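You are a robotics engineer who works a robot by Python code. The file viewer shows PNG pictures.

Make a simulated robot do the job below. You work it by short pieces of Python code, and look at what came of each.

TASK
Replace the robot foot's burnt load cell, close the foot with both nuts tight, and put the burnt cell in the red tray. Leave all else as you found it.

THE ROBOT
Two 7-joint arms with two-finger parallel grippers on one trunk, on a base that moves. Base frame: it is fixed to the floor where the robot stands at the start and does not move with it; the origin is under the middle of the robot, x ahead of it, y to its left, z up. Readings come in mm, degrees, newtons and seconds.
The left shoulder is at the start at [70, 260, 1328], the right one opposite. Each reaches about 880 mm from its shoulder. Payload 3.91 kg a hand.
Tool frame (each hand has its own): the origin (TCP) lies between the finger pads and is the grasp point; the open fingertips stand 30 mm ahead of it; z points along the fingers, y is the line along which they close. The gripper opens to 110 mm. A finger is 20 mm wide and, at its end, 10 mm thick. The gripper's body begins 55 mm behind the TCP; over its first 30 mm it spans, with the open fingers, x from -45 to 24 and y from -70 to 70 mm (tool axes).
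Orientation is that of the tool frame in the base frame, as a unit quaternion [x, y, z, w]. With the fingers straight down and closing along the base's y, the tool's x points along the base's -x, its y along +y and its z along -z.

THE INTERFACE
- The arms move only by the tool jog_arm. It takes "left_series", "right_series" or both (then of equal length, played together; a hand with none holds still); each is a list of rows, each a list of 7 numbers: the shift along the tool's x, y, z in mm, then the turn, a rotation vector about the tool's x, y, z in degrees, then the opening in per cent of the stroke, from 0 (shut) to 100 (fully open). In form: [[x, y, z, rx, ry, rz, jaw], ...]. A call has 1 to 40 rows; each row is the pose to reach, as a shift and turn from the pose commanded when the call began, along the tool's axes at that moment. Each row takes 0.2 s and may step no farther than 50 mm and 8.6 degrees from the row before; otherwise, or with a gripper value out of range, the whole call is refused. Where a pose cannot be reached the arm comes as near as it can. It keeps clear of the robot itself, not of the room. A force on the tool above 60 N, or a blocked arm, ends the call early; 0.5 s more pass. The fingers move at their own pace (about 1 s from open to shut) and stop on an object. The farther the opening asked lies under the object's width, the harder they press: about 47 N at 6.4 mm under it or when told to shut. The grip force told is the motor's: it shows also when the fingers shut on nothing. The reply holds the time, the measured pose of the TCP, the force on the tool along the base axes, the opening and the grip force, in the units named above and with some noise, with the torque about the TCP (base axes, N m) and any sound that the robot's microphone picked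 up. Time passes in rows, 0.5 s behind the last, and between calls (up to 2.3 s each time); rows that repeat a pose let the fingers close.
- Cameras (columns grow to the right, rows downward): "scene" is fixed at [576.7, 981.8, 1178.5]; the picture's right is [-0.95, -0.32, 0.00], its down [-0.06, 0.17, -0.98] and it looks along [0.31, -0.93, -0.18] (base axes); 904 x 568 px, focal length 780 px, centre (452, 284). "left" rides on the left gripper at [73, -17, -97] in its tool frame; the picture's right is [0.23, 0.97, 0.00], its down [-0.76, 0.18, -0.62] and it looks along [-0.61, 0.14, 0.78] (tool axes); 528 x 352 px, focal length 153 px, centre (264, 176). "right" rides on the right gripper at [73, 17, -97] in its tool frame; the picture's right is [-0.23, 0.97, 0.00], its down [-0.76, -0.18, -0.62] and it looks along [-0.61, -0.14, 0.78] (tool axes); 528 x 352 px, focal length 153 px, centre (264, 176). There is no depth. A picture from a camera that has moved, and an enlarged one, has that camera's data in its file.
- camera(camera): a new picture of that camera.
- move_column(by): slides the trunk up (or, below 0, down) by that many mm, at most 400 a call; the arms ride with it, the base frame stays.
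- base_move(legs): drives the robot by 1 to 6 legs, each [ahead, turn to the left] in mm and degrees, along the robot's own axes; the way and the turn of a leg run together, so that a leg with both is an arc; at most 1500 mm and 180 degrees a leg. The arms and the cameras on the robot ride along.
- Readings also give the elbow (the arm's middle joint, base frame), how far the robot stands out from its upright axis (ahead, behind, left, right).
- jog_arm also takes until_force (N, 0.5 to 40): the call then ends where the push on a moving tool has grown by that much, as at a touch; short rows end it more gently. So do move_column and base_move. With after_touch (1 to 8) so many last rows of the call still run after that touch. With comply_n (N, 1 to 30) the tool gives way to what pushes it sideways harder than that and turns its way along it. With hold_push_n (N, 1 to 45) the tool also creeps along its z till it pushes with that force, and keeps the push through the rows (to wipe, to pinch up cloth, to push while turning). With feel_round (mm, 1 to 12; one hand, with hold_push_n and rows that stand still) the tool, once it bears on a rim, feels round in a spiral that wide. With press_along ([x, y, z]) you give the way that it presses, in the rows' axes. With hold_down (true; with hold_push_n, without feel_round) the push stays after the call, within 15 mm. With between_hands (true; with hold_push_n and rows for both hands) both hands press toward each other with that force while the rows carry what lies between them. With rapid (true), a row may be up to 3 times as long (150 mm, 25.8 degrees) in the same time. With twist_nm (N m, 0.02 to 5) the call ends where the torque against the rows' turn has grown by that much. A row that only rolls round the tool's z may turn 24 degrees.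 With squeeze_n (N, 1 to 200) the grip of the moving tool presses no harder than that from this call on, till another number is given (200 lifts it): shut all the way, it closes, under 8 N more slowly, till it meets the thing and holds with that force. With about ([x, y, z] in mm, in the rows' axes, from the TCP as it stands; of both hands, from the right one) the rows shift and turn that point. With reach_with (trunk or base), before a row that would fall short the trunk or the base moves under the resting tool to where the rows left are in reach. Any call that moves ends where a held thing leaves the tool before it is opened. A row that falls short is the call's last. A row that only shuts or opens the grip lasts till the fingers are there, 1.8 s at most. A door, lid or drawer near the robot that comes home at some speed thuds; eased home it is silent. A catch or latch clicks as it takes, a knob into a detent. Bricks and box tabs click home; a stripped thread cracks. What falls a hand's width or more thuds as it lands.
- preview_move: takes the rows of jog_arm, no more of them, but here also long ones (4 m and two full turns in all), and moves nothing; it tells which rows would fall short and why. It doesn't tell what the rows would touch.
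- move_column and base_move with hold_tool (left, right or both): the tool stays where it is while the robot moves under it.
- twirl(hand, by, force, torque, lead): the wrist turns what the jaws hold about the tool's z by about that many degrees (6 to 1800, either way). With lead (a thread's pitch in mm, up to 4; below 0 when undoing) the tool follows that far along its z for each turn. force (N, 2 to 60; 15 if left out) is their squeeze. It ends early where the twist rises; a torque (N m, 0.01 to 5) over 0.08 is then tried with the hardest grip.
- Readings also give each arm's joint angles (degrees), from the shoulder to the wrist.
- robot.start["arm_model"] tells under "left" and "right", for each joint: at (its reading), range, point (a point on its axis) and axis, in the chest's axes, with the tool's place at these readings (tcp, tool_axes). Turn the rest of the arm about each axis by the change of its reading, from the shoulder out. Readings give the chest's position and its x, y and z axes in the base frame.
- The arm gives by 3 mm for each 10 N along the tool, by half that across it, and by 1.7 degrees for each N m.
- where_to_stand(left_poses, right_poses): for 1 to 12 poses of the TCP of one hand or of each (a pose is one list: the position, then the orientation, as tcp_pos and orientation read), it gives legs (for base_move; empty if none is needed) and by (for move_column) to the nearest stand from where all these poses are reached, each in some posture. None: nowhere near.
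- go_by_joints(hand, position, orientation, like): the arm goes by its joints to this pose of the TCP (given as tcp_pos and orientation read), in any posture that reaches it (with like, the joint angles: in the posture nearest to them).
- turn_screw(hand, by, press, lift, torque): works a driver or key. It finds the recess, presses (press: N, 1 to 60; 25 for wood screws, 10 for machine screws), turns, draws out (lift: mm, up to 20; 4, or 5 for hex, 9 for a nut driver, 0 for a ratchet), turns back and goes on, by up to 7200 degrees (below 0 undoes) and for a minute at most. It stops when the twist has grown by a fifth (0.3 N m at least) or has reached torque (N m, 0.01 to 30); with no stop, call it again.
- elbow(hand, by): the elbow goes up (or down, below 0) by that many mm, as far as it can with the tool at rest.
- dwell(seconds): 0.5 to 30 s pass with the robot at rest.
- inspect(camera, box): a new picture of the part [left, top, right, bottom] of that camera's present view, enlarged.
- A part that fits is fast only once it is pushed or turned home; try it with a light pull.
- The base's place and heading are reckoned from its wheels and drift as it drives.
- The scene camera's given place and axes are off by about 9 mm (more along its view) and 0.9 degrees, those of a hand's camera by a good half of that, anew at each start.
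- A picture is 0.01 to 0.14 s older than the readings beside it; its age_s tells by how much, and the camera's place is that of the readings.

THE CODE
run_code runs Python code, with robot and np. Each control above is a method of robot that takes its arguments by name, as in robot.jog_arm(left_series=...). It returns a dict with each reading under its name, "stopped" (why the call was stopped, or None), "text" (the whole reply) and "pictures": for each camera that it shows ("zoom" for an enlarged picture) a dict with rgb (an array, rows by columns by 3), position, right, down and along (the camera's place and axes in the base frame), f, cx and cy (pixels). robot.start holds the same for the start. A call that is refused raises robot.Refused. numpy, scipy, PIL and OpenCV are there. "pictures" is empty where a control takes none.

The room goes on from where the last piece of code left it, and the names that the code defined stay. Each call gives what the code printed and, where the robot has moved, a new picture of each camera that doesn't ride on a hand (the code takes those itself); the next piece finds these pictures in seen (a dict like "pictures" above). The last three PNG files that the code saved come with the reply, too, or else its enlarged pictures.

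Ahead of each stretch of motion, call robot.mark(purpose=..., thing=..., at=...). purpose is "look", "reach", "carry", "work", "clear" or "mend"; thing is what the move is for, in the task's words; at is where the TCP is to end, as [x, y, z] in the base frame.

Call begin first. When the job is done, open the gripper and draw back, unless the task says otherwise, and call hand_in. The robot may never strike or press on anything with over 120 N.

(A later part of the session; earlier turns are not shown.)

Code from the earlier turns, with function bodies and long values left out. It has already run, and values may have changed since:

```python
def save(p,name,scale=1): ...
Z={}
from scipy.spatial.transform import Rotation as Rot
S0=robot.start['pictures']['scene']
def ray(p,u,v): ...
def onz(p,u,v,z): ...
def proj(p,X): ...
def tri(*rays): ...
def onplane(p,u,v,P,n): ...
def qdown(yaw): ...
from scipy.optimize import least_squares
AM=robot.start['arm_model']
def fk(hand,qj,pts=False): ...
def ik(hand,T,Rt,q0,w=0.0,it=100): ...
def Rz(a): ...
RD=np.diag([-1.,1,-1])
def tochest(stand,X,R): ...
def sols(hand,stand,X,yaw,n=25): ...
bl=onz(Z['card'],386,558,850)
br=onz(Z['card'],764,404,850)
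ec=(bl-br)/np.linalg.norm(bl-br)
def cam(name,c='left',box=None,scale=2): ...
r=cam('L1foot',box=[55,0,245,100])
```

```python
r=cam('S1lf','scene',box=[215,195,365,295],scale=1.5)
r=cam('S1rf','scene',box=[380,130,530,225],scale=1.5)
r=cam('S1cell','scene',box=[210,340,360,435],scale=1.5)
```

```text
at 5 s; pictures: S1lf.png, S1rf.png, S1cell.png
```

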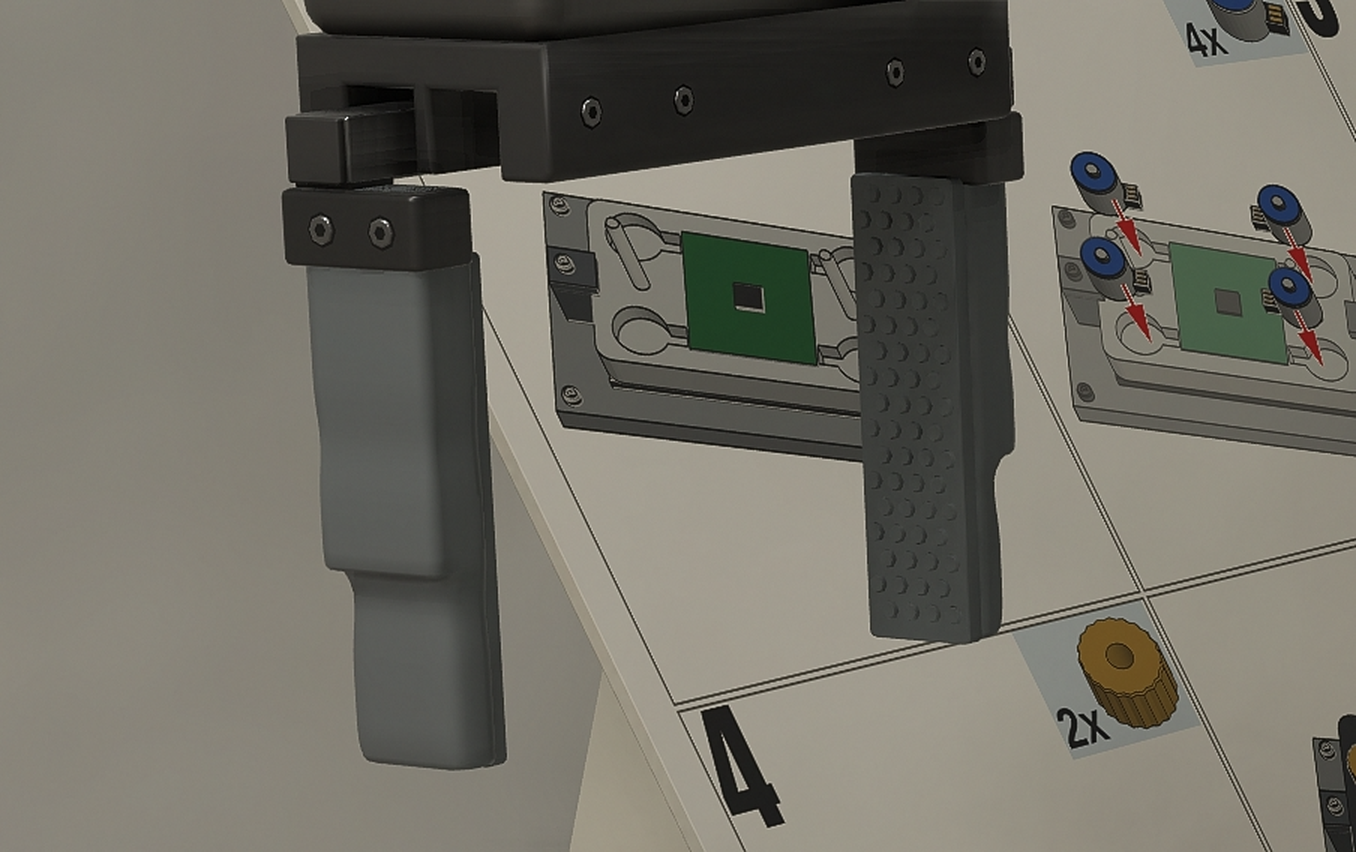

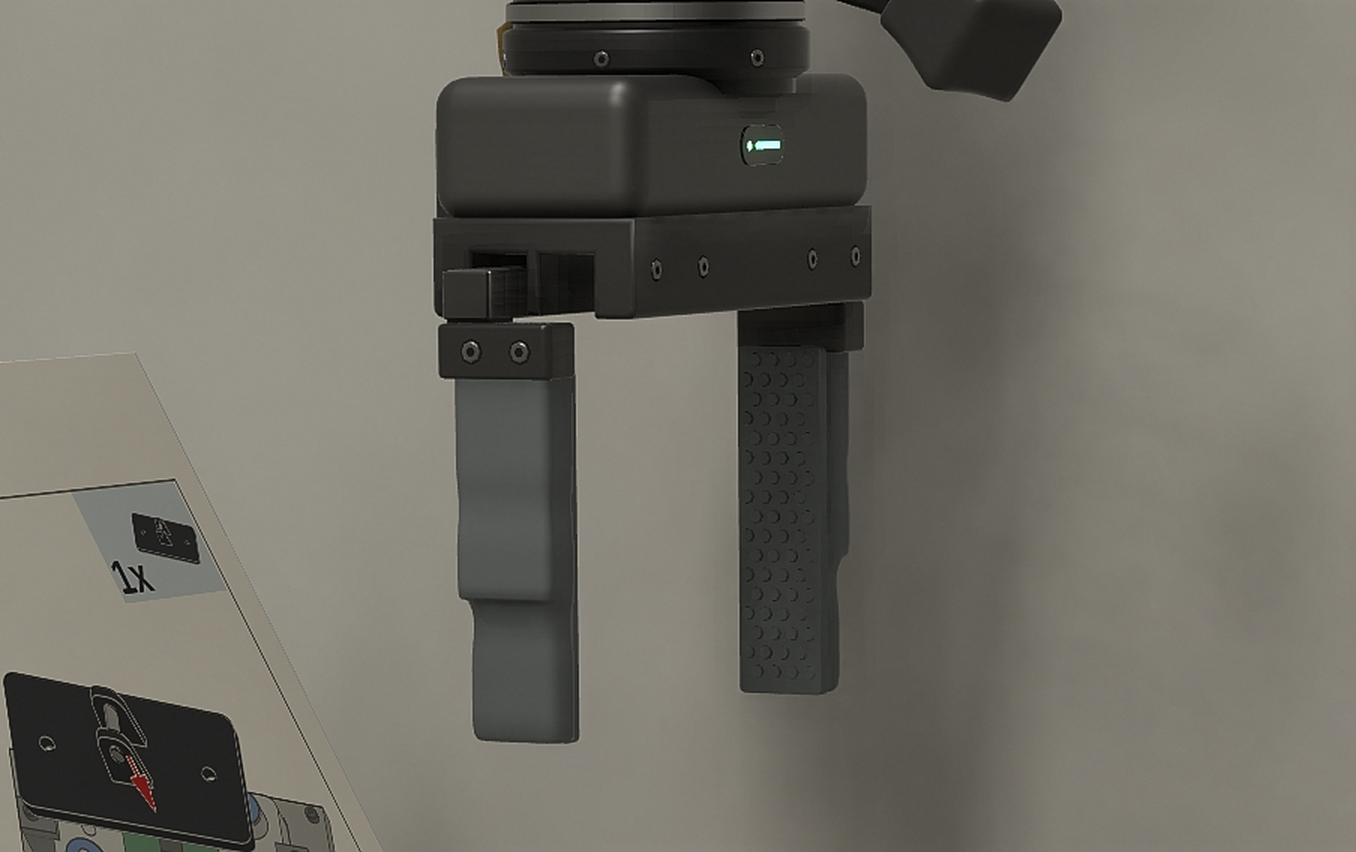

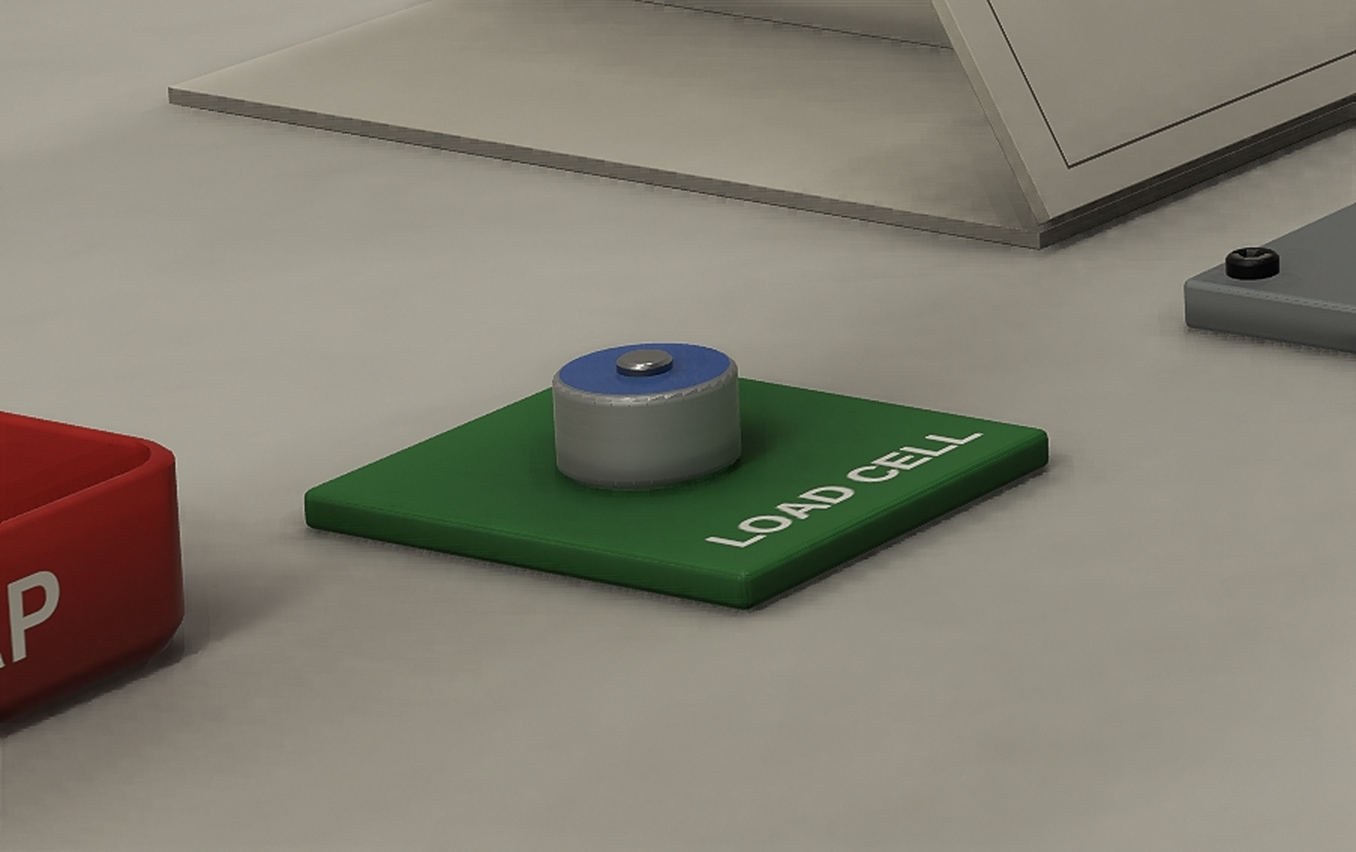

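```python
r=cam('L1cell',box=[245,74,333,133]); print(r.keys())
r=cam('L1fa',box=[135,120,225,180])
r=cam('L1fb',box=[295,145,385,205])
print({k:v for k,v in Z['L1fb'].items() if k!='rgb'})
print(robot.camera(camera='left')['text'])
```

```text
dict_keys(['stopped', 'text', '5.97 times; it has an f, cx and cy of its own', 'pictures'])
{'position': array([1016.2,   81.3, 1125. ]), 'right': array([-0.1,  1. , -0. ]), 'down': array([0.8, 0. , 0.6]), 'along': array([ 0.6,  0. , -0.8]), 'f': 895.4, 'cx': -181.9, 'cy': 181.9, 'age_s': 0.123}
taken
at 5 s; pictures: L1cell.png, L1fa.png, L1fb.png
```

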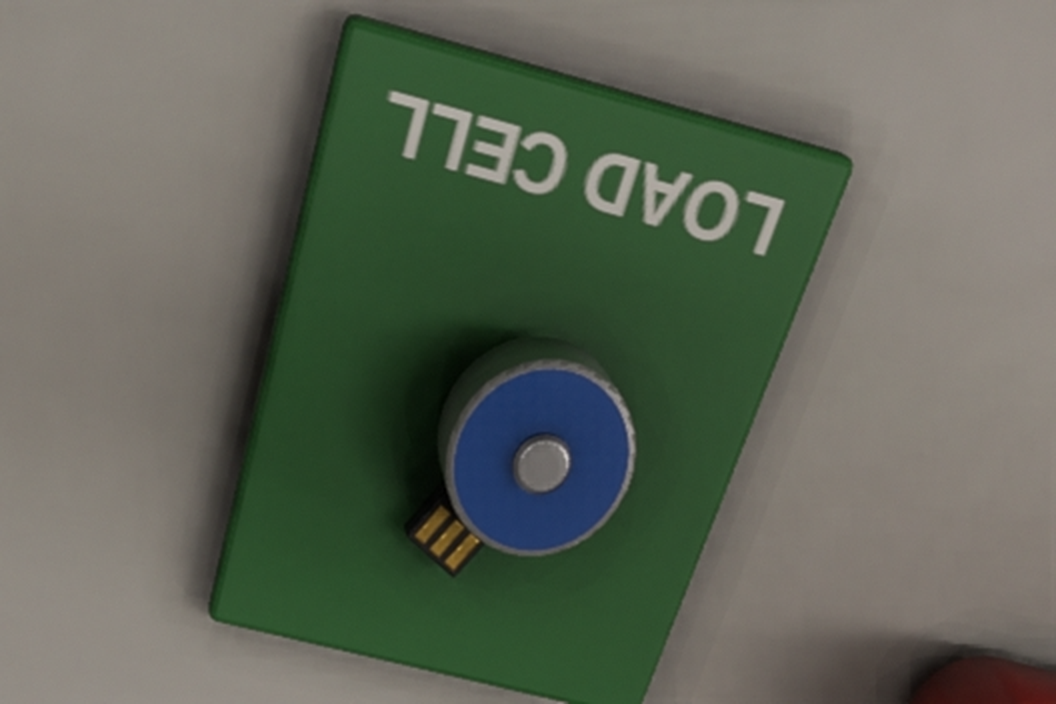

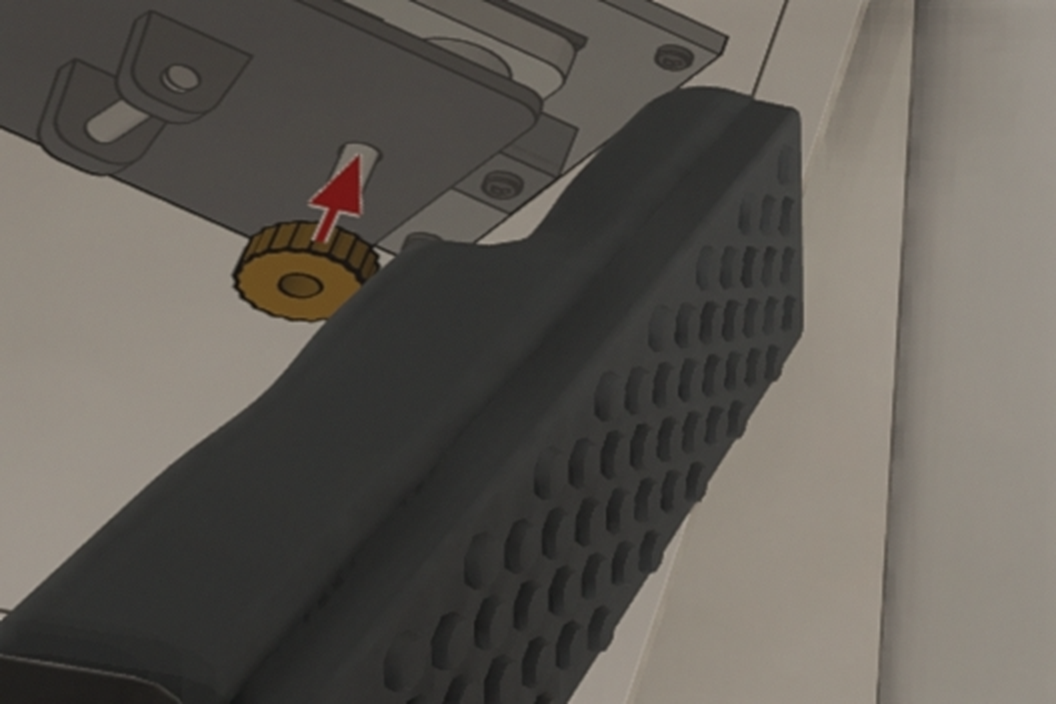

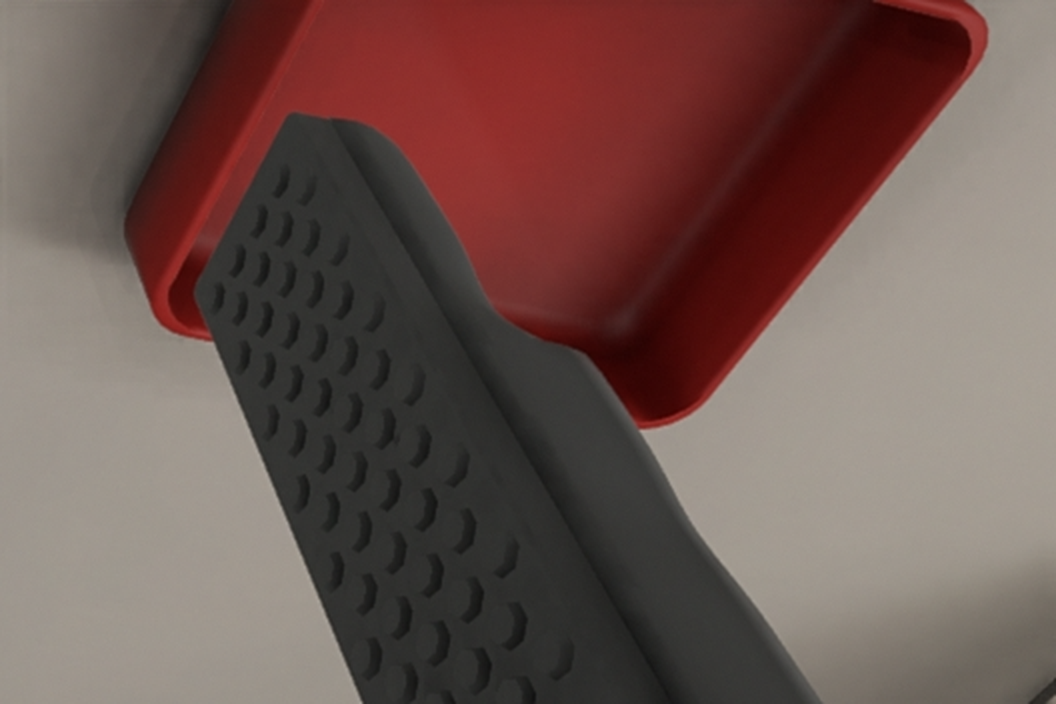

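```python
np.set_printoptions(precision=3,suppress=True)
for k in ['L1','L1foot','L1cell','L1fa','L1fb']: print(k,Z[k]['position'],Z[k]['right'],Z[k]['along'])
np.set_printoptions(precision=2,suppress=True)
def orth(M):
    U,_,V=np.linalg.svd(M); return U@V
MOUNT={'left':(np.array([73,-17,-97.]),orth(np.array([[0.2266,0.974,-0.001],[-0.762,0.1767,-0.623],[-0.6066,0.1419,0.7823]]).T)),
       'right':(np.array([73,17,-97.]),orth(np.array([[-0.2266,0.974,0.001],[-0.762,-0.1767,-0.623],[-0.6066,-0.1419,0.7823]]).T))}
def campose(p): return np.array(p['position'],float),orth(np.array([p['right'],p['down'],p['along']]).T)
def toolof(p,hand='left'):
    o,R=campose(p); t,M=MOUNT[hand]; Rt=R@M.T; return o-Rt@t,Rt
print(toolof(Z['L1']),toolof(Z['R1'],'right'))
CAL={'scene':np.zeros(6),'left':np.zeros(6),'right':np.zeros(6)}
def kind(name): return {'L':'left','R':'right'}.get(name[0],'scene')
def fix(name,cal=None):
    cal=cal or CAL; p=Z[name]; o,R=campose(p); c=cal[kind(name)]
    o=o+R@c[:3]; R=R@Rot.from_rotvec(np.radians(c[3:])).as_matrix()
    return dict(position=o,right=R[:,0],down=R[:,1],along=R[:,2],f=p['f'],cx=p['cx'],cy=p['cy'])
Z['S0']=S0
OBS=[] # (picture, landmark or ('tool',picture-for-pose,xyz), u, v, sigma mm)
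def ob(name,lm,u,v,s=1,sig=0.5): OBS.append((name,lm,u/s,v/s,sig))
w=55.15
ob('L1fa',('L1fa',(9.5,-w,30)),800,108,2,.4); ob('L1fa',('L1fa',(-9.5,-w,30)),803,335,2,.4)
ob('L1fb',('L1fb',(9.5,w,30)),293,112,2,.4); ob('L1fb',('L1fb',(-9.5,w,30)),195,293,2,.4)
ob('S1lf',('L1',(-9.5,-w,30)),871,636,1.5,.7); ob('S1lf',('L1',(9.5,-w,30)),972,643,1.5,.7); ob('S1lf',('L1',(9.5,w,30)),507,764,1.5,.7)
ob('S1rf',('R1',(-9.5,-55,30)),741,693,1.5,2); ob('S1rf',('R1',(9.5,-55,30)),826,694,1.5,2); ob('S1rf',('R1',(9.5,55,30)),579,741,1.5,2)
ob('L1foot','studL',680,12,2); ob('foot','studL',351,198)
ob('L1foot','scrBL',945,406,2); ob('foot','scrBL',80,388)
ob('L1foot','scrClampL',906,98,2); ob('foot','scrClampL',280,328)
ob('L1foot','baseBL',976,444,2); ob('foot','baseBL',37,405)
ob('L1cell','cell',541,465,2); ob('S1cell','cell',644,358,1.5)
ob('L1cell','padFR',350,20,2,1); ob('S1cell','padFR',1046,432,1.5,1)
ob('L1cell','padFL',850,163,2,1); ob('S1cell','padFL',745,574,1.5,1)
ob('L1','ring',538,391,2,1.5); ob('tray','ring',219,180,1,1.5)
ob('L1','board',859,207,2,2); ob('S0','board',269,485,1,2)
LM={}
def bundle(verbose=True):
    names=sorted({o[1] for o in OBS if isinstance(o[1],str)})
    names=[n for n in names if sum(o[1]==n for o in OBS)>1]
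    for n in names:
        if n not in LM: LM[n]=tri(*[ray(fix(o[0]),o[2],o[3]) for o in OBS if o[1]==n])[0]
    obs=[o for o in OBS if not isinstance(o[1],str) or o[1] in names]
    pics=sorted({o[0] for o in obs})
    TP={}
    for o in obs:
        if not isinstance(o[1],str):
            t,R=toolof(Z[o[1][0]],kind(o[1][0])); TP[o[1]]=t+R@np.array(o[1][1])
    def res(x):
        cal={'scene':x[:6],'left':x[6:12],'right':np.zeros(6)}; L=dict(zip(names,x[12:].reshape(-1,3)))
        F={p:fix(p,cal) for p in pics}; out=[]
        for n,lm,u,v,s in obs:
            X=L[lm] if isinstance(lm,str) else TP[lm]
            p=F[n]; o,d=ray(p,u,v); e=(X-o)-d*((X-o)@d)
            a=np.cross(d,p['down']);a/=np.linalg.norm(a); out+=[e@a/s,e@np.cross(d,a)/s]
        return np.r_[out,x[:3]/[8,8,14],x[3:6]/0.7,x[6:9]/4,x[9:12]/0.4]
    x0=np.r_[CAL['scene'],CAL['left'],np.concatenate([LM[n] for n in names])]
    s=least_squares(res,x0); x=s.x
    CAL['scene']=x[:6];CAL['left']=x[6:12]
    sd=np.sqrt(np.diag(np.linalg.inv(s.jac.T@s.jac)))
    for i,n in enumerate(names): LM[n]=x[12+3*i:15+3*i]
    if verbose:
        print('scene',x[:6],sd[:6]);print('left',x[6:12],sd[6:12])
        for i,n in enumerate(names): print(n,LM[n],sd[12+3*i:15+3*i])
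        for i,o in enumerate(obs):
            e=s.fun[2*i:2*i+2]
            if np.abs(e).max()>1.5: print('  res',o[0],o[1],e*o[4])
bundle()
```

```text
L1 [1016.2   81.3 1125. ] [-0.059  0.998 -0.001] [ 0.621  0.036 -0.783]
L1foot [1016.2   81.3 1125. ] [-0.059  0.998 -0.001] [ 0.621  0.036 -0.783]
L1cell [1016.2   81.3 1125. ] [-0.059  0.998 -0.001] [ 0.621  0.036 -0.783]
L1fa [1016.2   81.3 1125. ] [-0.059  0.998 -0.001] [ 0.621  0.036 -0.783]
L1fb [1016.2   81.3 1125. ] [-0.059  0.998 -0.001] [ 0.621  0.036 -0.783]
(array([1090.89,   85.51, 1027.89]), array([[-0.99,  0.17, -0.  ],
       [ 0.17,  0.99, -0.  ],
       [ 0.  , -0.  , -1.  ]])) (array([1031.82, -424.7 , 1071.29]), array([[-0.99,  0.17, -0.  ],
       [ 0.17,  0.99,  0.  ],
       [ 0.  , -0.  , -1.  ]]))
scene [-45.47   0.83  56.32  -0.2    2.29   0.29] [4.46 4.   6.59 0.19 0.21 0.32]
left [ 0.12  1.89  0.32 -0.33  0.59 -1.08] [1.06 0.85 0.54 0.32 0.35 0.19]
baseBL [1051.6    34.04  865.28] [0.87 0.95 1.33]
board [1028.25  331.22  855.48] [1.91 2.79 2.36]
cell [1087.89  127.1   878.37] [0.84 0.78 1.21]
padFL [1053.72  162.45  862.9 ] [1.12 1.21 1.59]
padFR [1042.85   97.19  862.9 ] [1.1  1.14 1.63]
ring [1282.56  113.41  867.78] [2.73 1.8  2.42]
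scrBL [1043.64   27.2   868.1 ] [0.86 0.96 1.31]
scrClampL [992.17  27.95 887.21] [0.85 0.87 1.28]
studL [986.95  -4.4  910.36] [0.8  0.99 1.19]
  res L1fa ('L1fa', (9.5, -55.15, 30)) [0.04 0.79]
  res L1fa ('L1fa', (-9.5, -55.15, 30)) [0.35 1.04]
  res L1fb ('L1fb', (9.5, 55.15, 30)) [-0.11 -1.16]
  res L1fb ('L1fb', (-9.5, 55.15, 30)) [ 0.07 -0.96]
  res L1cell cell [-0.23 -0.92]
  res S1cell cell [-0.91 -0.28]
  res L1cell padFL [-0.35 -2.04]
  res S1cell padFL [-2.02 -0.44]
  res L1 board [-0.81 34.13]
  res S0 board [30.96 14.38]
at 5 s; pictures: none, as the robot has not moved
```

```python
OBS=[o for o in OBS if o[1]!='board']; LM={}; CAL['scene']=np.zeros(6); CAL['left']=np.zeros(6)
bundle()
```

```text
scene [-9.49  1.5  12.42 -0.26  0.7   0.4 ] [4.82 4.22 6.52 0.19 0.21 0.31]
left [ 1.6   2.9  -0.85 -0.06 -0.07 -0.13] [1.07 0.85 0.55 0.32 0.35 0.19]
baseBL [1050.56   33.63  858.14] [0.9  0.97 1.33]
cell [1089.1   128.56  871.26] [0.87 0.81 1.23]
padFL [1053.38  165.36  855.11] [1.15 1.23 1.6 ]
padFR [1041.65   98.52  855.36] [1.13 1.16 1.63]
ring [1297.25  111.89  856.69] [2.89 1.87 2.53]
scrBL [1042.18   26.74  861.19] [0.89 0.98 1.32]
scrClampL [988.32  28.19 881.26] [0.88 0.88 1.28]
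studL [982.79  -4.76 905.67] [0.83 0.99 1.19]
at 5 s; pictures: none, as the robot has not moved
```

```python
F=fix('foot')
sFL,sFR,sBL=[onz(F,*q,861.2) for q in [(458,447),(804,257),(80,388)]]
print(sFL,sFR,sBL,np.linalg.norm(sFL-sFR),np.linalg.norm(sFL-sBL))
print('ang',np.degrees(np.arctan2(*(sFL-sFR)[1::-1]))-90,np.degrees(np.arctan2(*(sBL-sFL)[1::-1])))
sBR=onz(fix('L1foot'),131/2,183/2,861.2);print(sBR,np.degrees(np.arctan2(*(sBL-sBR)[1::-1]))-90)
print('studR',onz(F,554,111,905.7))
sL=LM['studL']; o,d=ray(F,351,198); nrm=np.array([d[0],d[1],0]);nrm/=np.linalg.norm(nrm)
for q in [(296,203),(408,205),(297,243),(407,245),(316,260),(386,260)]: print(q,onplane(F,*q,sL,nrm)-sL)
print('L plate corner', tri(ray(F,168,254),ray(fix('L1foot'),822/2,331/2)))
print('table', onplane(F,38,432,LM['baseBL'],nrm))
print('nut rim in L1',[np.linalg.norm(onz(fix('L1foot'),u/2,v/2,904)-sL) for u,v in [(600,10),(650,98),(712,122),(760,70)]])
print('stud rim',[np.linalg.norm(onz(fix('L1foot'),u/2,v/2,904)-sL) for u,v in [(654,10),(690,45),(704,20)]])
r=cam('S1nuts','scene',box=[380,310,450,356],scale=1.5)
```

```text
[936.96  44.52 861.2 ] [ 905.84 -142.06  861.2 ] [1042.11   26.75  861.2 ] 189.15529410185576 106.64011006226984
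ang -9.471388015201939 -9.5928607764747
[1010.48 -156.48  861.2 ] -9.793754008343598
studR [ 965.24 -107.44  905.7 ]
(296, 203) [12.3   4.94 -0.87]
(408, 205) [-13.16  -5.29  -2.02]
(297, 243) [ 12.26   4.93 -11.01]
(407, 245) [-12.79  -5.14 -12.17]
(316, 260) [  8.01   3.22 -15.44]
(386, 260) [ -7.94  -3.19 -15.86]
L plate corner (array([1026.93,    7.06,  891.13]), [0.30764643309551826, 0.30764643309586354])
table [1050.47   33.59  851.28]
nut rim in L1 [np.float64(14.696214603787887), np.float64(14.53785772869452), np.float64(13.829546049084572), np.float64(13.619446317925812)]
stud rim [np.float64(5.31771360544329), np.float64(4.2480331318336795), np.float64(3.8958116700049)]
at 5 s; pictures: S1nuts.png
```

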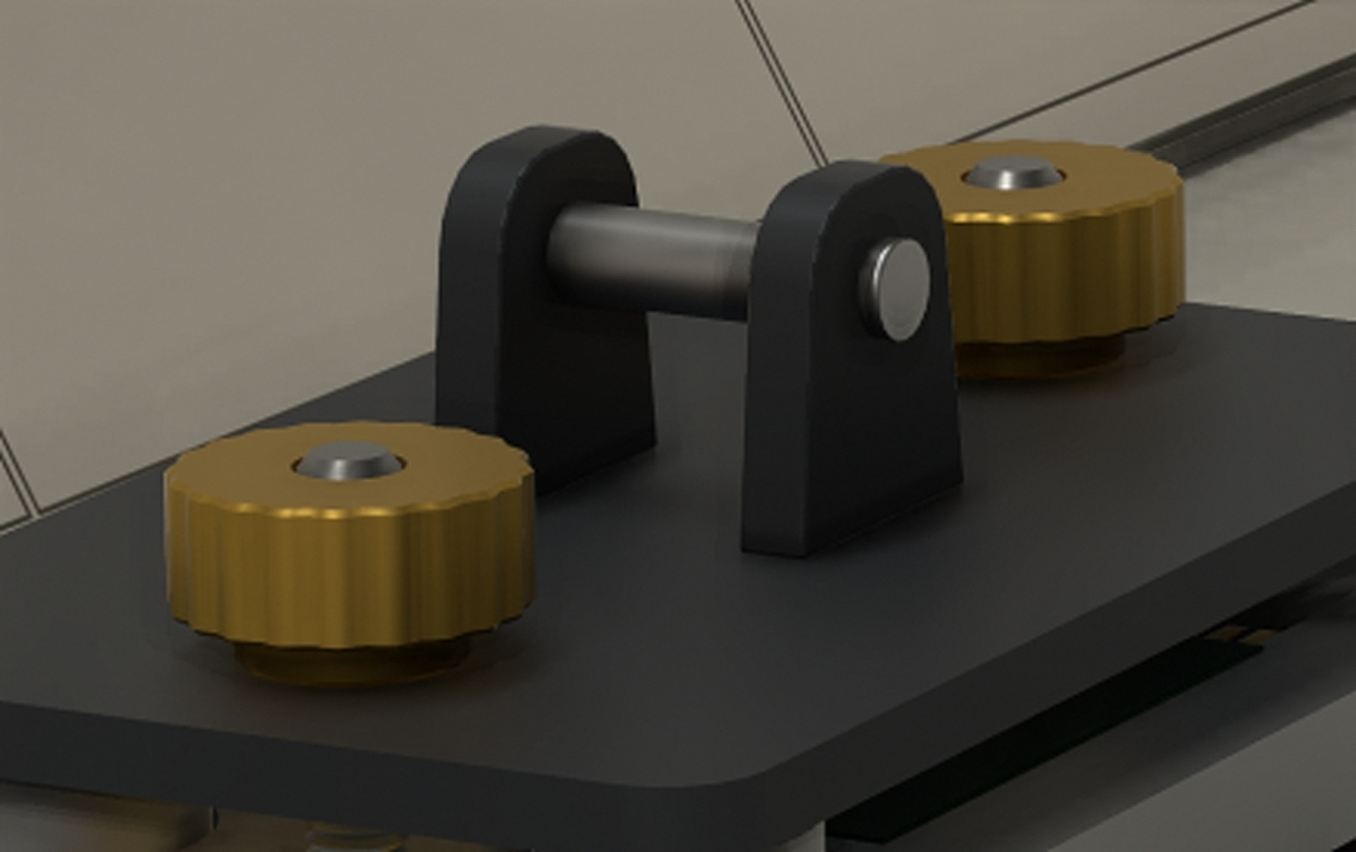

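```python
def Ryaw(y): return Rz(y)@RD
def yawof(R,near=-100):
    y=np.degrees(np.arctan2(-R[0,1],R[1,1])); return y+360*np.round((near-y)/360)
STATE={'p':np.array([1090.3,85.9,1028.3]),'R':Ryaw(-9.7),'yaw':-9.7,'jaw':100.}
LAST={}
def note(r,sync=False,show=True):
    LAST['r']=r
    p=np.array(r['left_tcp_pos']); R=Rot.from_quat(r['left_orientation']).as_matrix()
    if sync: STATE['p']=p.copy(); STATE['R']=R; STATE['yaw']=yawof(R,STATE['yaw'])
    if show: print('t',r['time_s'],'tcp',p,'yaw %.1f'%yawof(R,STATE['yaw']),'tilt',np.degrees(R[:2,2]),'F',r['left_force'],'T',r['left_ft_torque'],'w',r['left_grip_width'],'gf',r['left_grip_force'],'j',r['left_joint angles'],'stop',r['stopped'], 'cmd',STATE['p'])
    extra=[l for l in r['text'].split('\n') if l.split(':')[0] not in robot.start]
    if extra: print('   ',extra)
    return r
def plan(wps,v=36,w=7.5,sm=3):
    # waypoints (x,y,z,yaw,jaw%) -> smooth list of poses
    pts=np.array([np.r_[STATE['p'],STATE['yaw'],STATE['jaw']]]+[np.array(a[:5],float) for a in wps])
    vs=[a[5] if len(a)>5 else v for a in wps]
    d=np.diff(pts,axis=0); T=np.maximum(np.maximum(np.linalg.norm(d[:,:3],axis=1)/vs,abs(d[:,3])/w),1e-3)
    T=np.r_[0,np.cumsum(T)]; n=int(np.ceil(T[-1])); ts=np.linspace(0,T[-1],n+1)
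    P=np.array([np.interp(ts,T,pts[:,i]) for i in range(5)]).T
    if sm>1:
        P=np.vstack([[P[0]]*(sm-1),P,[P[-1]]*(sm-1)])
        P=np.array([np.convolve(P[:,i],np.ones(sm)/sm,'valid') for i in range(5)]).T
    return P[1:]
def rows_of(P):
    R0=STATE['R']; p0=STATE['p']; out=[]
    for a in P:
        out.append([*(R0.T@(a[:3]-p0)),*np.degrees(Rot.from_matrix(R0.T@Ryaw(a[3])).as_rotvec()),float(np.clip(a[4],0,100))])
    return [[round(float(x),3) for x in r] for r in out]
def run(P,**kw):
    r=robot.jog_arm(left_series=rows_of(P),**kw); a=P[-1]
    STATE.update(p=np.array(a[:3],float),R=Ryaw(a[3]),yaw=float(a[3]),jaw=float(a[4]))
    return note(r,sync=r['stopped'] is not None)
def go(wps,v=36,w=7.5,sm=3,**kw):
    P=plan(wps,v,w,sm)
    pv=robot.preview_move(left_series=rows_of(P))['text']
    if 'every row' not in pv: print('NOT MOVED:',pv); return None
    return run(P,**kw)
J=lambda mm:mm/1.1
robot.mark(purpose='reach',thing='left nut',at=[982.8,-4.8,923])
r=go([(982.8,-4.8,965,-105,J(46))])
r=cam('L2')
```

```text
t 8.5 tcp [981.2  -3.1 964.5] yaw -104.9 tilt [0.18 0.14] F [0.2, 0.4, 0.2] T [0.0, -0.02, 0.04] w 45.9 gf 0.1 j [93.2, 14.0, -116.7, 110.0, -64.5, -5.7, 88.7] stop None cmd [982.8  -4.8 965. ]
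    ["left joints allow a turn about the tool's z of: [270.0, -80.0]"]
at 9 s; pictures: scene, L2.png
```

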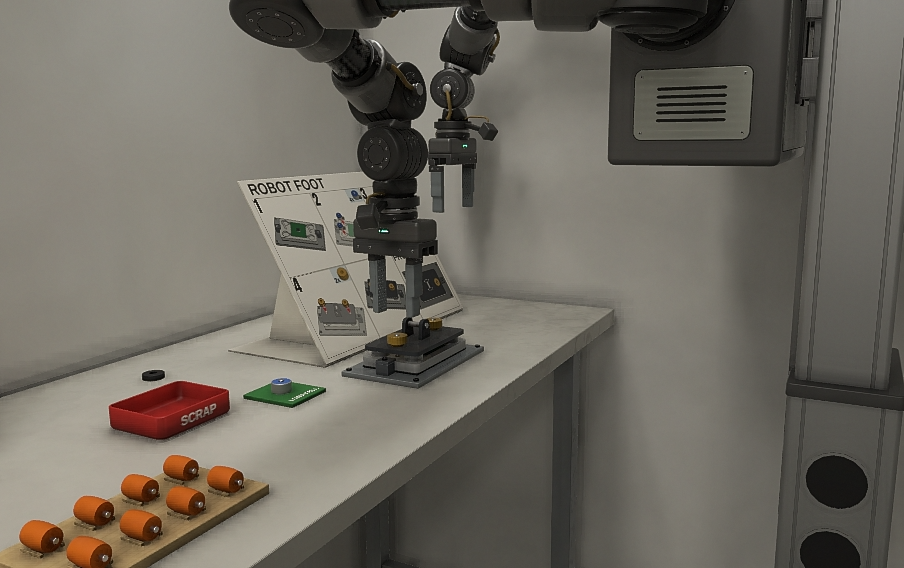

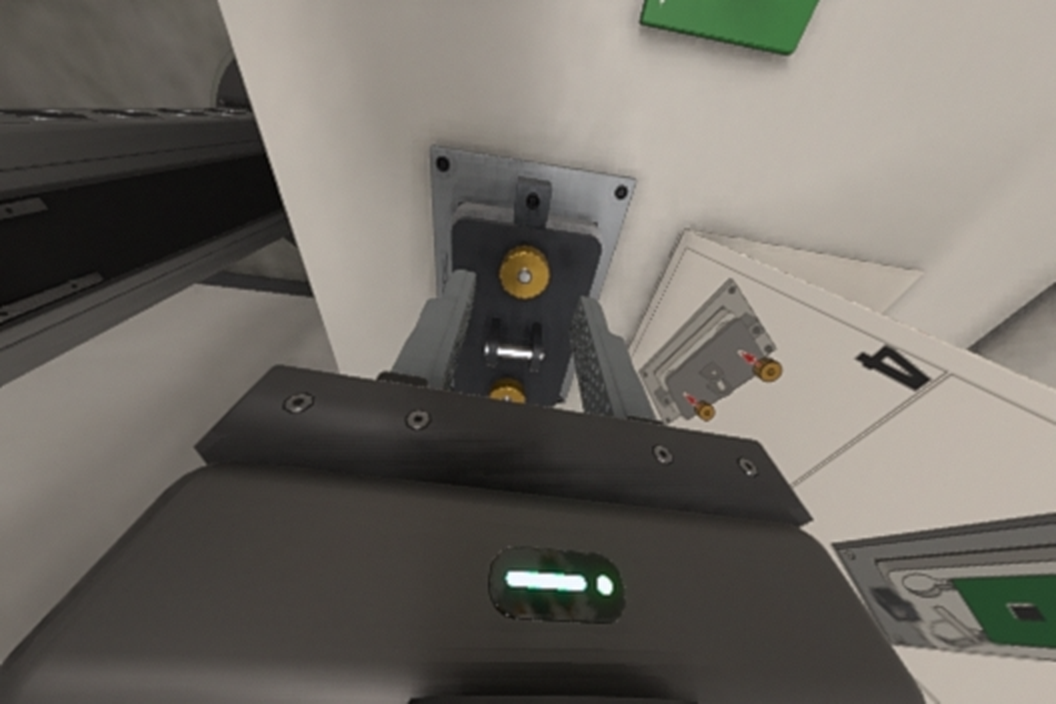

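```python
r=cam('L2a',box=[205,68,325,148])
r=cam('L2b',box=[215,130,305,205])
r=cam('S2','scene',box=[335,280,485,380],scale=1.5)
print(toolof(Z['L2']),toolof(Z['L2a'])[0],LAST['r']['text'])
```

```text
(array([982.12,  -3.55, 964.1 ]), array([[ 0.26,  0.97,  0.  ],
       [ 0.97, -0.26, -0.  ],
       [-0.  ,  0.  , -1.  ]])) [982.12  -3.55 964.1 ] time_s: 8.5
left_tcp_pos: [981.2, -3.1, 964.5]
left_orientation: [0.793, 0.61, 0.002, 0.0]
left_force: [0.2, 0.4, 0.2]
left_ft_torque: [0.0, -0.02, 0.04]
left_grip_width: 45.9
left_grip_force: 0.1
left_joint angles: [93.2, 14.0, -116.7, 110.0, -64.5, -5.7, 88.7]
left_elbow: [1018.4, 202.9, 1333.9]
right_tcp_pos: [1031.6, -424.6, 1071.5]
right_orientation: [0.083, 0.997, 0.001, 0.001]
right_force: [-0.1, -0.2, 0.0]
right_ft_torque: [-0.01, 0.01, -0.07]
right_grip_width: 110.0
right_grip_force: 0.1
right_joint angles: [117.4, -17.7, 142.1, 96.4, 44.9, 21.6, -165.2]
right_elbow: [896.9, -272.9, 1471.9]
left joints allow a turn about the tool's z of: [270.0, -80.0]
trunk travel left (down, up): [-839.0, 101.0]
robot x, y, heading: [525.2, -41.6, -9.7]
stands out: [609.0, 284.0, 393.0, 362.0]
chest position: [525.6, -42.9, 1328.3]
chest axes: [[0.9859, -0.1676, -0.0002], [0.1676, 0.9859, 0.0], [0.0002, 0.0, 1.0]]
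at 9 s; pictures: L2a.png, L2b.png, S2.png
```

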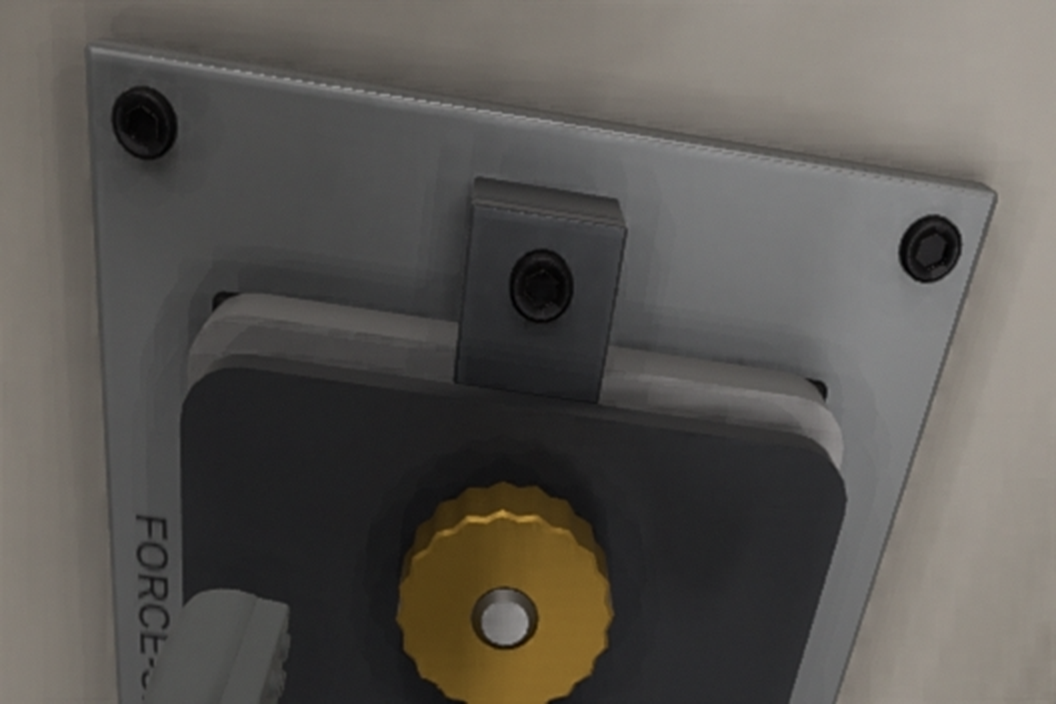

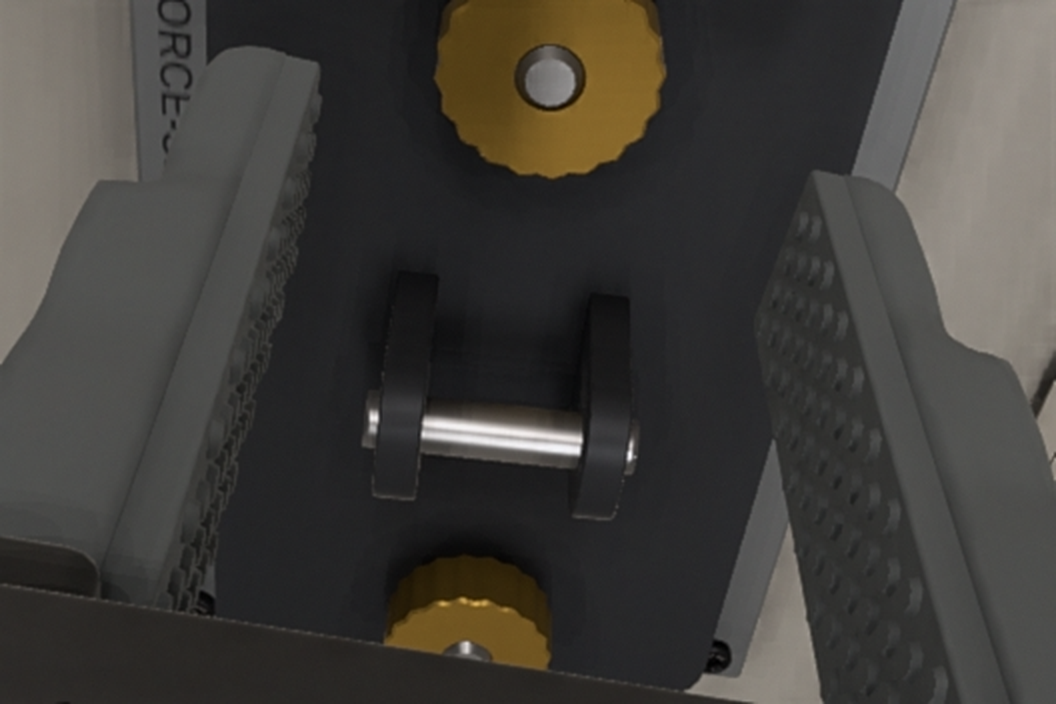

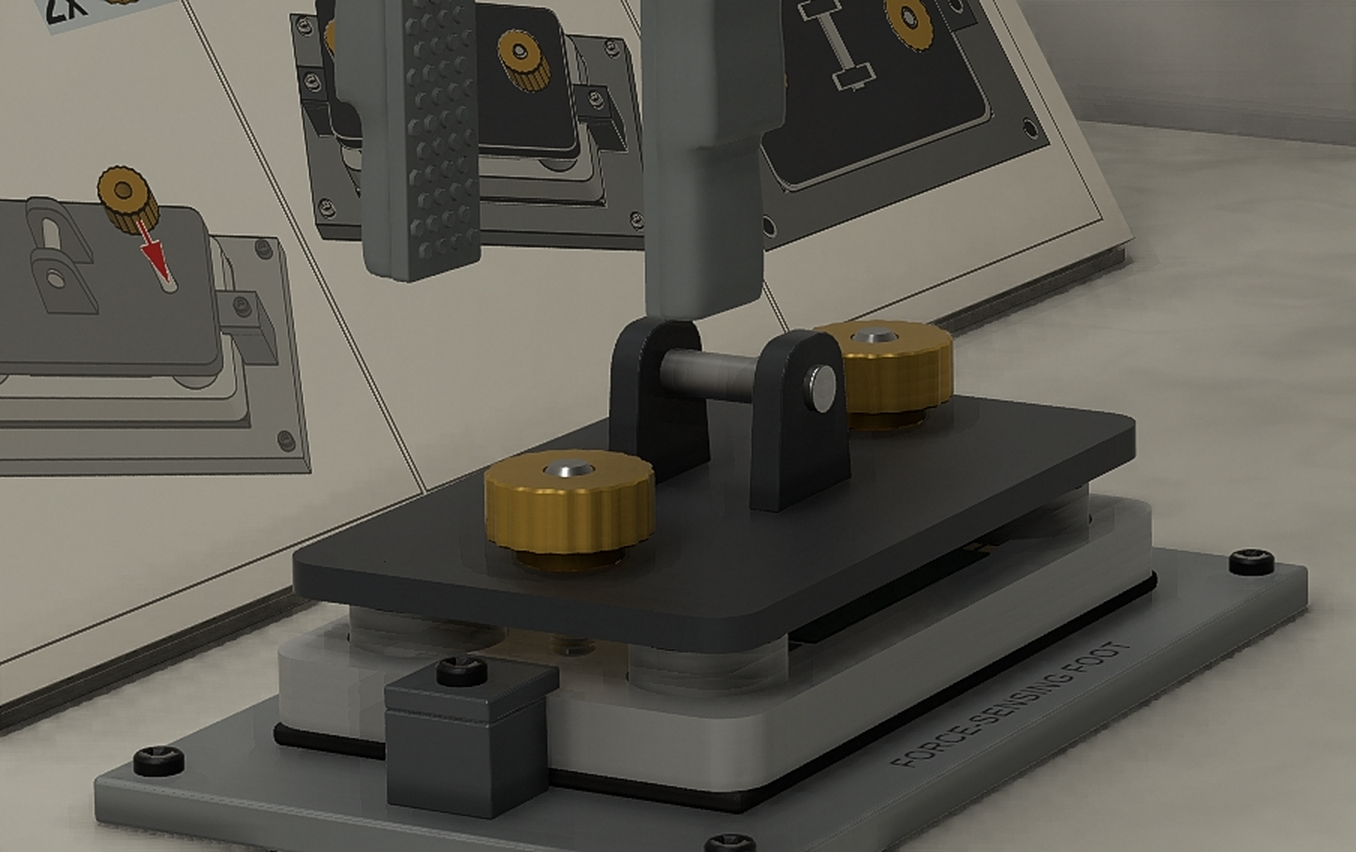

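```python
ob('L2a','studL',505,622,2,.3); ob('S2','studL',570,465,1.5,.3)
ob('L2a','scrBL',931,250,2,.4); ob('L2a','scrClampL',541,288,2,.4); ob('L2a','baseBL',997,194,2,.5)
ob('L2a','scrFL',144,124,2,.4); ob('foot','scrFL',458,447)
ob('L2b','scrBR',716,659,2,.7); ob('L1foot','scrBR',130,183,2,.7)
ob('L2b','lugF',396,274,2,.4); ob('S2','lugF',779,511,1.5,.4)
w=45.9/2
ob('L2b',('L2b',(9.5,-w,30)),318,62,2,.4); ob('L2b',('L2b',(9.5,w,30)),813,170,2,.4); ob('L2b',('L2b',(-9.5,w,30)),755,330,2,.4)
ob('S2',('L2',(9.5,w,30)),409,282,1.5,.4); ob('S2',('L2',(-9.5,w,30)),481,260,1.5,.4)
bundle()
def pose():
    p=robot.camera(camera='left')['pictures']['left']; return toolof(p)
def sync():
    t,R=pose(); STATE['p']=t; STATE['R']=R; STATE['yaw']=yawof(R,STATE['yaw']); print('pose',t,'yaw %.2f'%STATE['yaw'],'tilt',np.degrees(R[:2,2]))
sync()
print(toolof(robot.camera(camera='right')['pictures']['right'],'right')[0])
print('studR',onz(fix('S2'),874/1.5,332/1.5,LM['studL'][2]), onz(fix('L2b'),466/2,665/2,LM['studL'][2]))
zp=LM['lugF'][2]
print([onz(fix('L2b'),u/2,v/2,zp) for u,v in [(396,274),(438,276),(590,293),(630,298)]])
print('pin ends',tri(ray(fix('L2b'),364/2,420/2),ray(fix('S2'),823/1.5,389/1.5)))
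```

```text
scene [-2.88  5.07  3.46 -0.18  0.45  0.79] [3.36 3.07 3.44 0.15 0.16 0.16]
left [0.6  3.22 0.23 0.17 0.17 0.22] [0.69 0.41 0.46 0.15 0.24 0.09]
baseBL [1050.42   34.06  856.04] [0.4  0.49 0.77]
cell [1089.43  129.47  869.52] [0.56 0.6  0.76]
lugF [958.2  -39.73 888.82] [0.38 0.69 0.66]
padFL [1053.47  166.73  853.09] [0.88 1.02 1.19]
padFR [1041.59   99.5   853.27] [0.83 0.99 1.22]
ring [1298.84  112.79  855.34] [2.34 1.68 1.86]
scrBL [1041.73   27.62  859.19] [0.36 0.45 0.76]
scrBR [1010.12 -156.61  857.45] [0.8  5.43 5.35]
scrClampL [987.66  28.89 879.02] [0.3  0.4  0.71]
scrFL [936.23  45.79 858.46] [0.42 0.45 0.77]
studL [981.76  -4.41 903.8 ] [0.25 0.4  0.49]
  res S1lf ('L1', (9.5, 55.15, 30)) [-0.22  1.14]
  res L1foot studL [0.36 0.86]
  res L1 ring [-0.84 -3.12]
  res tray ring [-2.41 -2.15]
  res L2b ('L2b', (9.5, -22.95, 30)) [-2.16 -0.7 ]
  res L2b ('L2b', (9.5, 22.95, 30)) [1.49 0.38]
  res L2b ('L2b', (-9.5, 22.95, 30)) [1.49 1.02]
pose [982.12  -3.55 964.1 ] yaw -104.90 tilt [ 0.03 -0.08]
[1031.11 -425.4  1071.27]
studR [ 965.  -108.9  903.8] [ 964.06 -105.14  903.8 ]
[array([958.31, -39.65, 888.82]), array([964.26, -40.2 , 888.82]), array([985.87, -43.87, 888.82]), array([991.63, -44.93, 888.82])]
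pin ends (array([954.16, -51.45, 907.44]), [0.12640025017438852, 0.12640025017452788])
at 9 s; pictures: none, as the robot has not moved
```

```python
import re
FG=np.zeros(3); DP={}
def grp(name):
    m=re.match(r'([LR]\d+)',name); return m.group(1) if m else None
def fix(name,cal=None,dp=None):
    cal=cal or CAL; dp=DP if dp is None else dp; p=Z[name]; o,R=campose(p); c=cal[kind(name)]
    o=o+R@c[:3]+dp.get(grp(name),0); R=R@Rot.from_rotvec(np.radians(c[3:])).as_matrix()
    return dict(position=o,right=R[:,0],down=R[:,1],along=R[:,2],f=p['f'],cx=p['cx'],cy=p['cy'])
def bundle(verbose=True):
    global FG
    names=sorted({o[1] for o in OBS if isinstance(o[1],str)})
    names=[n for n in names if sum(o[1]==n for o in OBS)>1]
    for n in names:
        if n not in LM: LM[n]=tri(*[ray(fix(o[0]),o[2],o[3]) for o in OBS if o[1]==n])[0]
    obs=[o for o in OBS if not isinstance(o[1],str) or o[1] in names]
    pics=sorted({o[0] for o in obs}); G=sorted({grp(p) for p in pics if grp(p)}); ng=len(G)
    TP={o[1]:toolof(Z[o[1][0]],kind(o[1][0])) for o in obs if not isinstance(o[1],str)}
    k=15+3*ng
    def res(x):
        cal={'scene':x[:6],'left':x[6:12],'right':np.zeros(6)}; dp=dict(zip(G,x[15:k].reshape(-1,3))); L=dict(zip(names,x[k:].reshape(-1,3)))
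        F={p:fix(p,cal,dp) for p in pics}; out=[]
        for n,lm,u,v,s in obs:
            if isinstance(lm,str): X=L[lm]
            else:
                t,R=TP[lm]; q=np.array(lm[1]); X=t+R@(q+np.sign(q)*x[12:15])+dp.get(grp(lm[0]),0)
            p=F[n]; o,d=ray(p,u,v); e=(X-o)-d*((X-o)@d)
            a=np.cross(d,p['down']);a/=np.linalg.norm(a); out+=[e@a/s,e@np.cross(d,a)/s]
        return np.r_[out,x[:3]/[8,8,14],x[3:6]/0.7,x[6:9]/4,x[9:12]/0.4,x[12:15]/[1,2,0.3],x[15:k]/0.5]
    x0=np.r_[CAL['scene'],CAL['left'],FG,np.zeros(3*ng),np.concatenate([LM[n] for n in names])]
    s=least_squares(res,x0); x=s.x
    CAL['scene']=x[:6];CAL['left']=x[6:12];FG=x[12:15]; DP.update(dict(zip(G,x[15:k].reshape(-1,3))))
    sd=np.sqrt(np.diag(np.linalg.inv(s.jac.T@s.jac)))
    for i,n in enumerate(names): LM[n]=x[k+3*i:k+3+3*i]
    if verbose:
        print('scene',x[:6],sd[:6]);print('left',x[6:12],sd[6:12]);print('finger',FG,DP)
        for i,n in enumerate(names): print(n,LM[n],sd[k+3*i:k+3+3*i])
        for i,o in enumerate(obs):
            e=s.fun[2*i:2*i+2]
            if np.abs(e).max()>1.5: print('  res',o[0],o[1],e*o[4])
bundle()
```

```text
scene [-5.57  2.56  1.08 -0.25  0.58  0.55] [3.81 3.42 4.9  0.16 0.18 0.2 ]
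left [ 0.55  2.48 -4.21 -0.36  0.29  0.03] [0.75 0.55 0.82 0.19 0.25 0.13]
finger [0.49 1.83 0.02] {'L1': array([ 0.32,  0.7 , -0.23]), 'L2': array([-0.34, -0.71,  0.28])}
baseBL [1050.63   34.26  856.41] [0.56 0.62 1.  ]
cell [1089.28  130.67  869.99] [0.71 0.79 0.97]
lugF [958.02 -40.86 889.47] [0.58 0.85 0.89]
padFL [1053.01  168.1   853.71] [0.97 1.19 1.34]
padFR [1041.31  100.22  853.73] [0.93 1.09 1.37]
ring [1300.11  114.06  856.14] [2.56 1.77 2.05]
scrBL [1041.95   27.77  859.58] [0.53 0.59 0.98]
scrBR [1010.33 -150.73  866.86] [0.89 5.7  5.64]
scrClampL [987.32  29.08 879.72] [0.5  0.55 0.92]
scrFL [935.51  46.14 859.46] [0.66 0.63 1.03]
studL [981.61  -4.65 904.49] [0.47 0.57 0.74]
  res L2b ('L2b', (9.5, -22.95, 30)) [-1.   -0.32]
  res L2b ('L2b', (-9.5, 22.95, 30)) [0.72 0.65]
at 9 s; pictures: none, as the robot has not moved
```

```python
SL=np.array([981.7,-4.5]); ZP=889.3
r=go([(SL[0],SL[1],921.8,-105,J(38))],v=16)
sync()
r=cam('S3','scene',box=[365,310,430,353],scale=1)
robot.mark(purpose='work',thing='left nut',at=[SL[0],SL[1],925])
r=robot.twirl(hand='left',by=-720,force=35,torque=1.5,lead=-1.5)
note(r,sync=True); sync()
r=cam('S4','scene',box=[365,310,430,353],scale=1)
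r=cam('L4',box=[210,125,320,200])
```

```text
t 10.4 tcp [982.3  -5.2 923.4] yaw -105.1 tilt [-0.05  0.25] F [-0.7, -0.4, 0.1] T [-0.01, 0.01, -0.01] w 37.9 gf 0.1 j [89.0, 12.8, -119.3, 105.9, -61.7, -8.6, 85.8] stop None cmd [981.7  -4.5 921.8]
    ["left joints allow a turn about the tool's z of: [260.0, -90.0]"]
pose [982.04  -5.09 922.81] yaw -104.99 tilt [-0.06  0.07]
t 66.5 tcp [980.7  -4.9 925.9] yaw -104.4 tilt [-0.64  0.08] F [-0.2, -1.2, 0.0] T [-0.01, 0.03, -0.03] w 41.7 gf 0.0 j [74.0, 17.4, -94.7, 102.8, -84.1, -16.4, 80.3] stop None cmd [980.7  -4.9 925.9]
    ['left_mean force: [-0.31, 0.12, 0.05]', 'right_mean force: [0.26, -0.06, -0.08]', 'fingers rolled: -720.0', 'strokes: 5']
pose [981.4   -4.23 925.25] yaw -104.52 tilt [-0.62  0.06]
at 67 s; pictures: scene, S3.png, S4.png, L4.png
```

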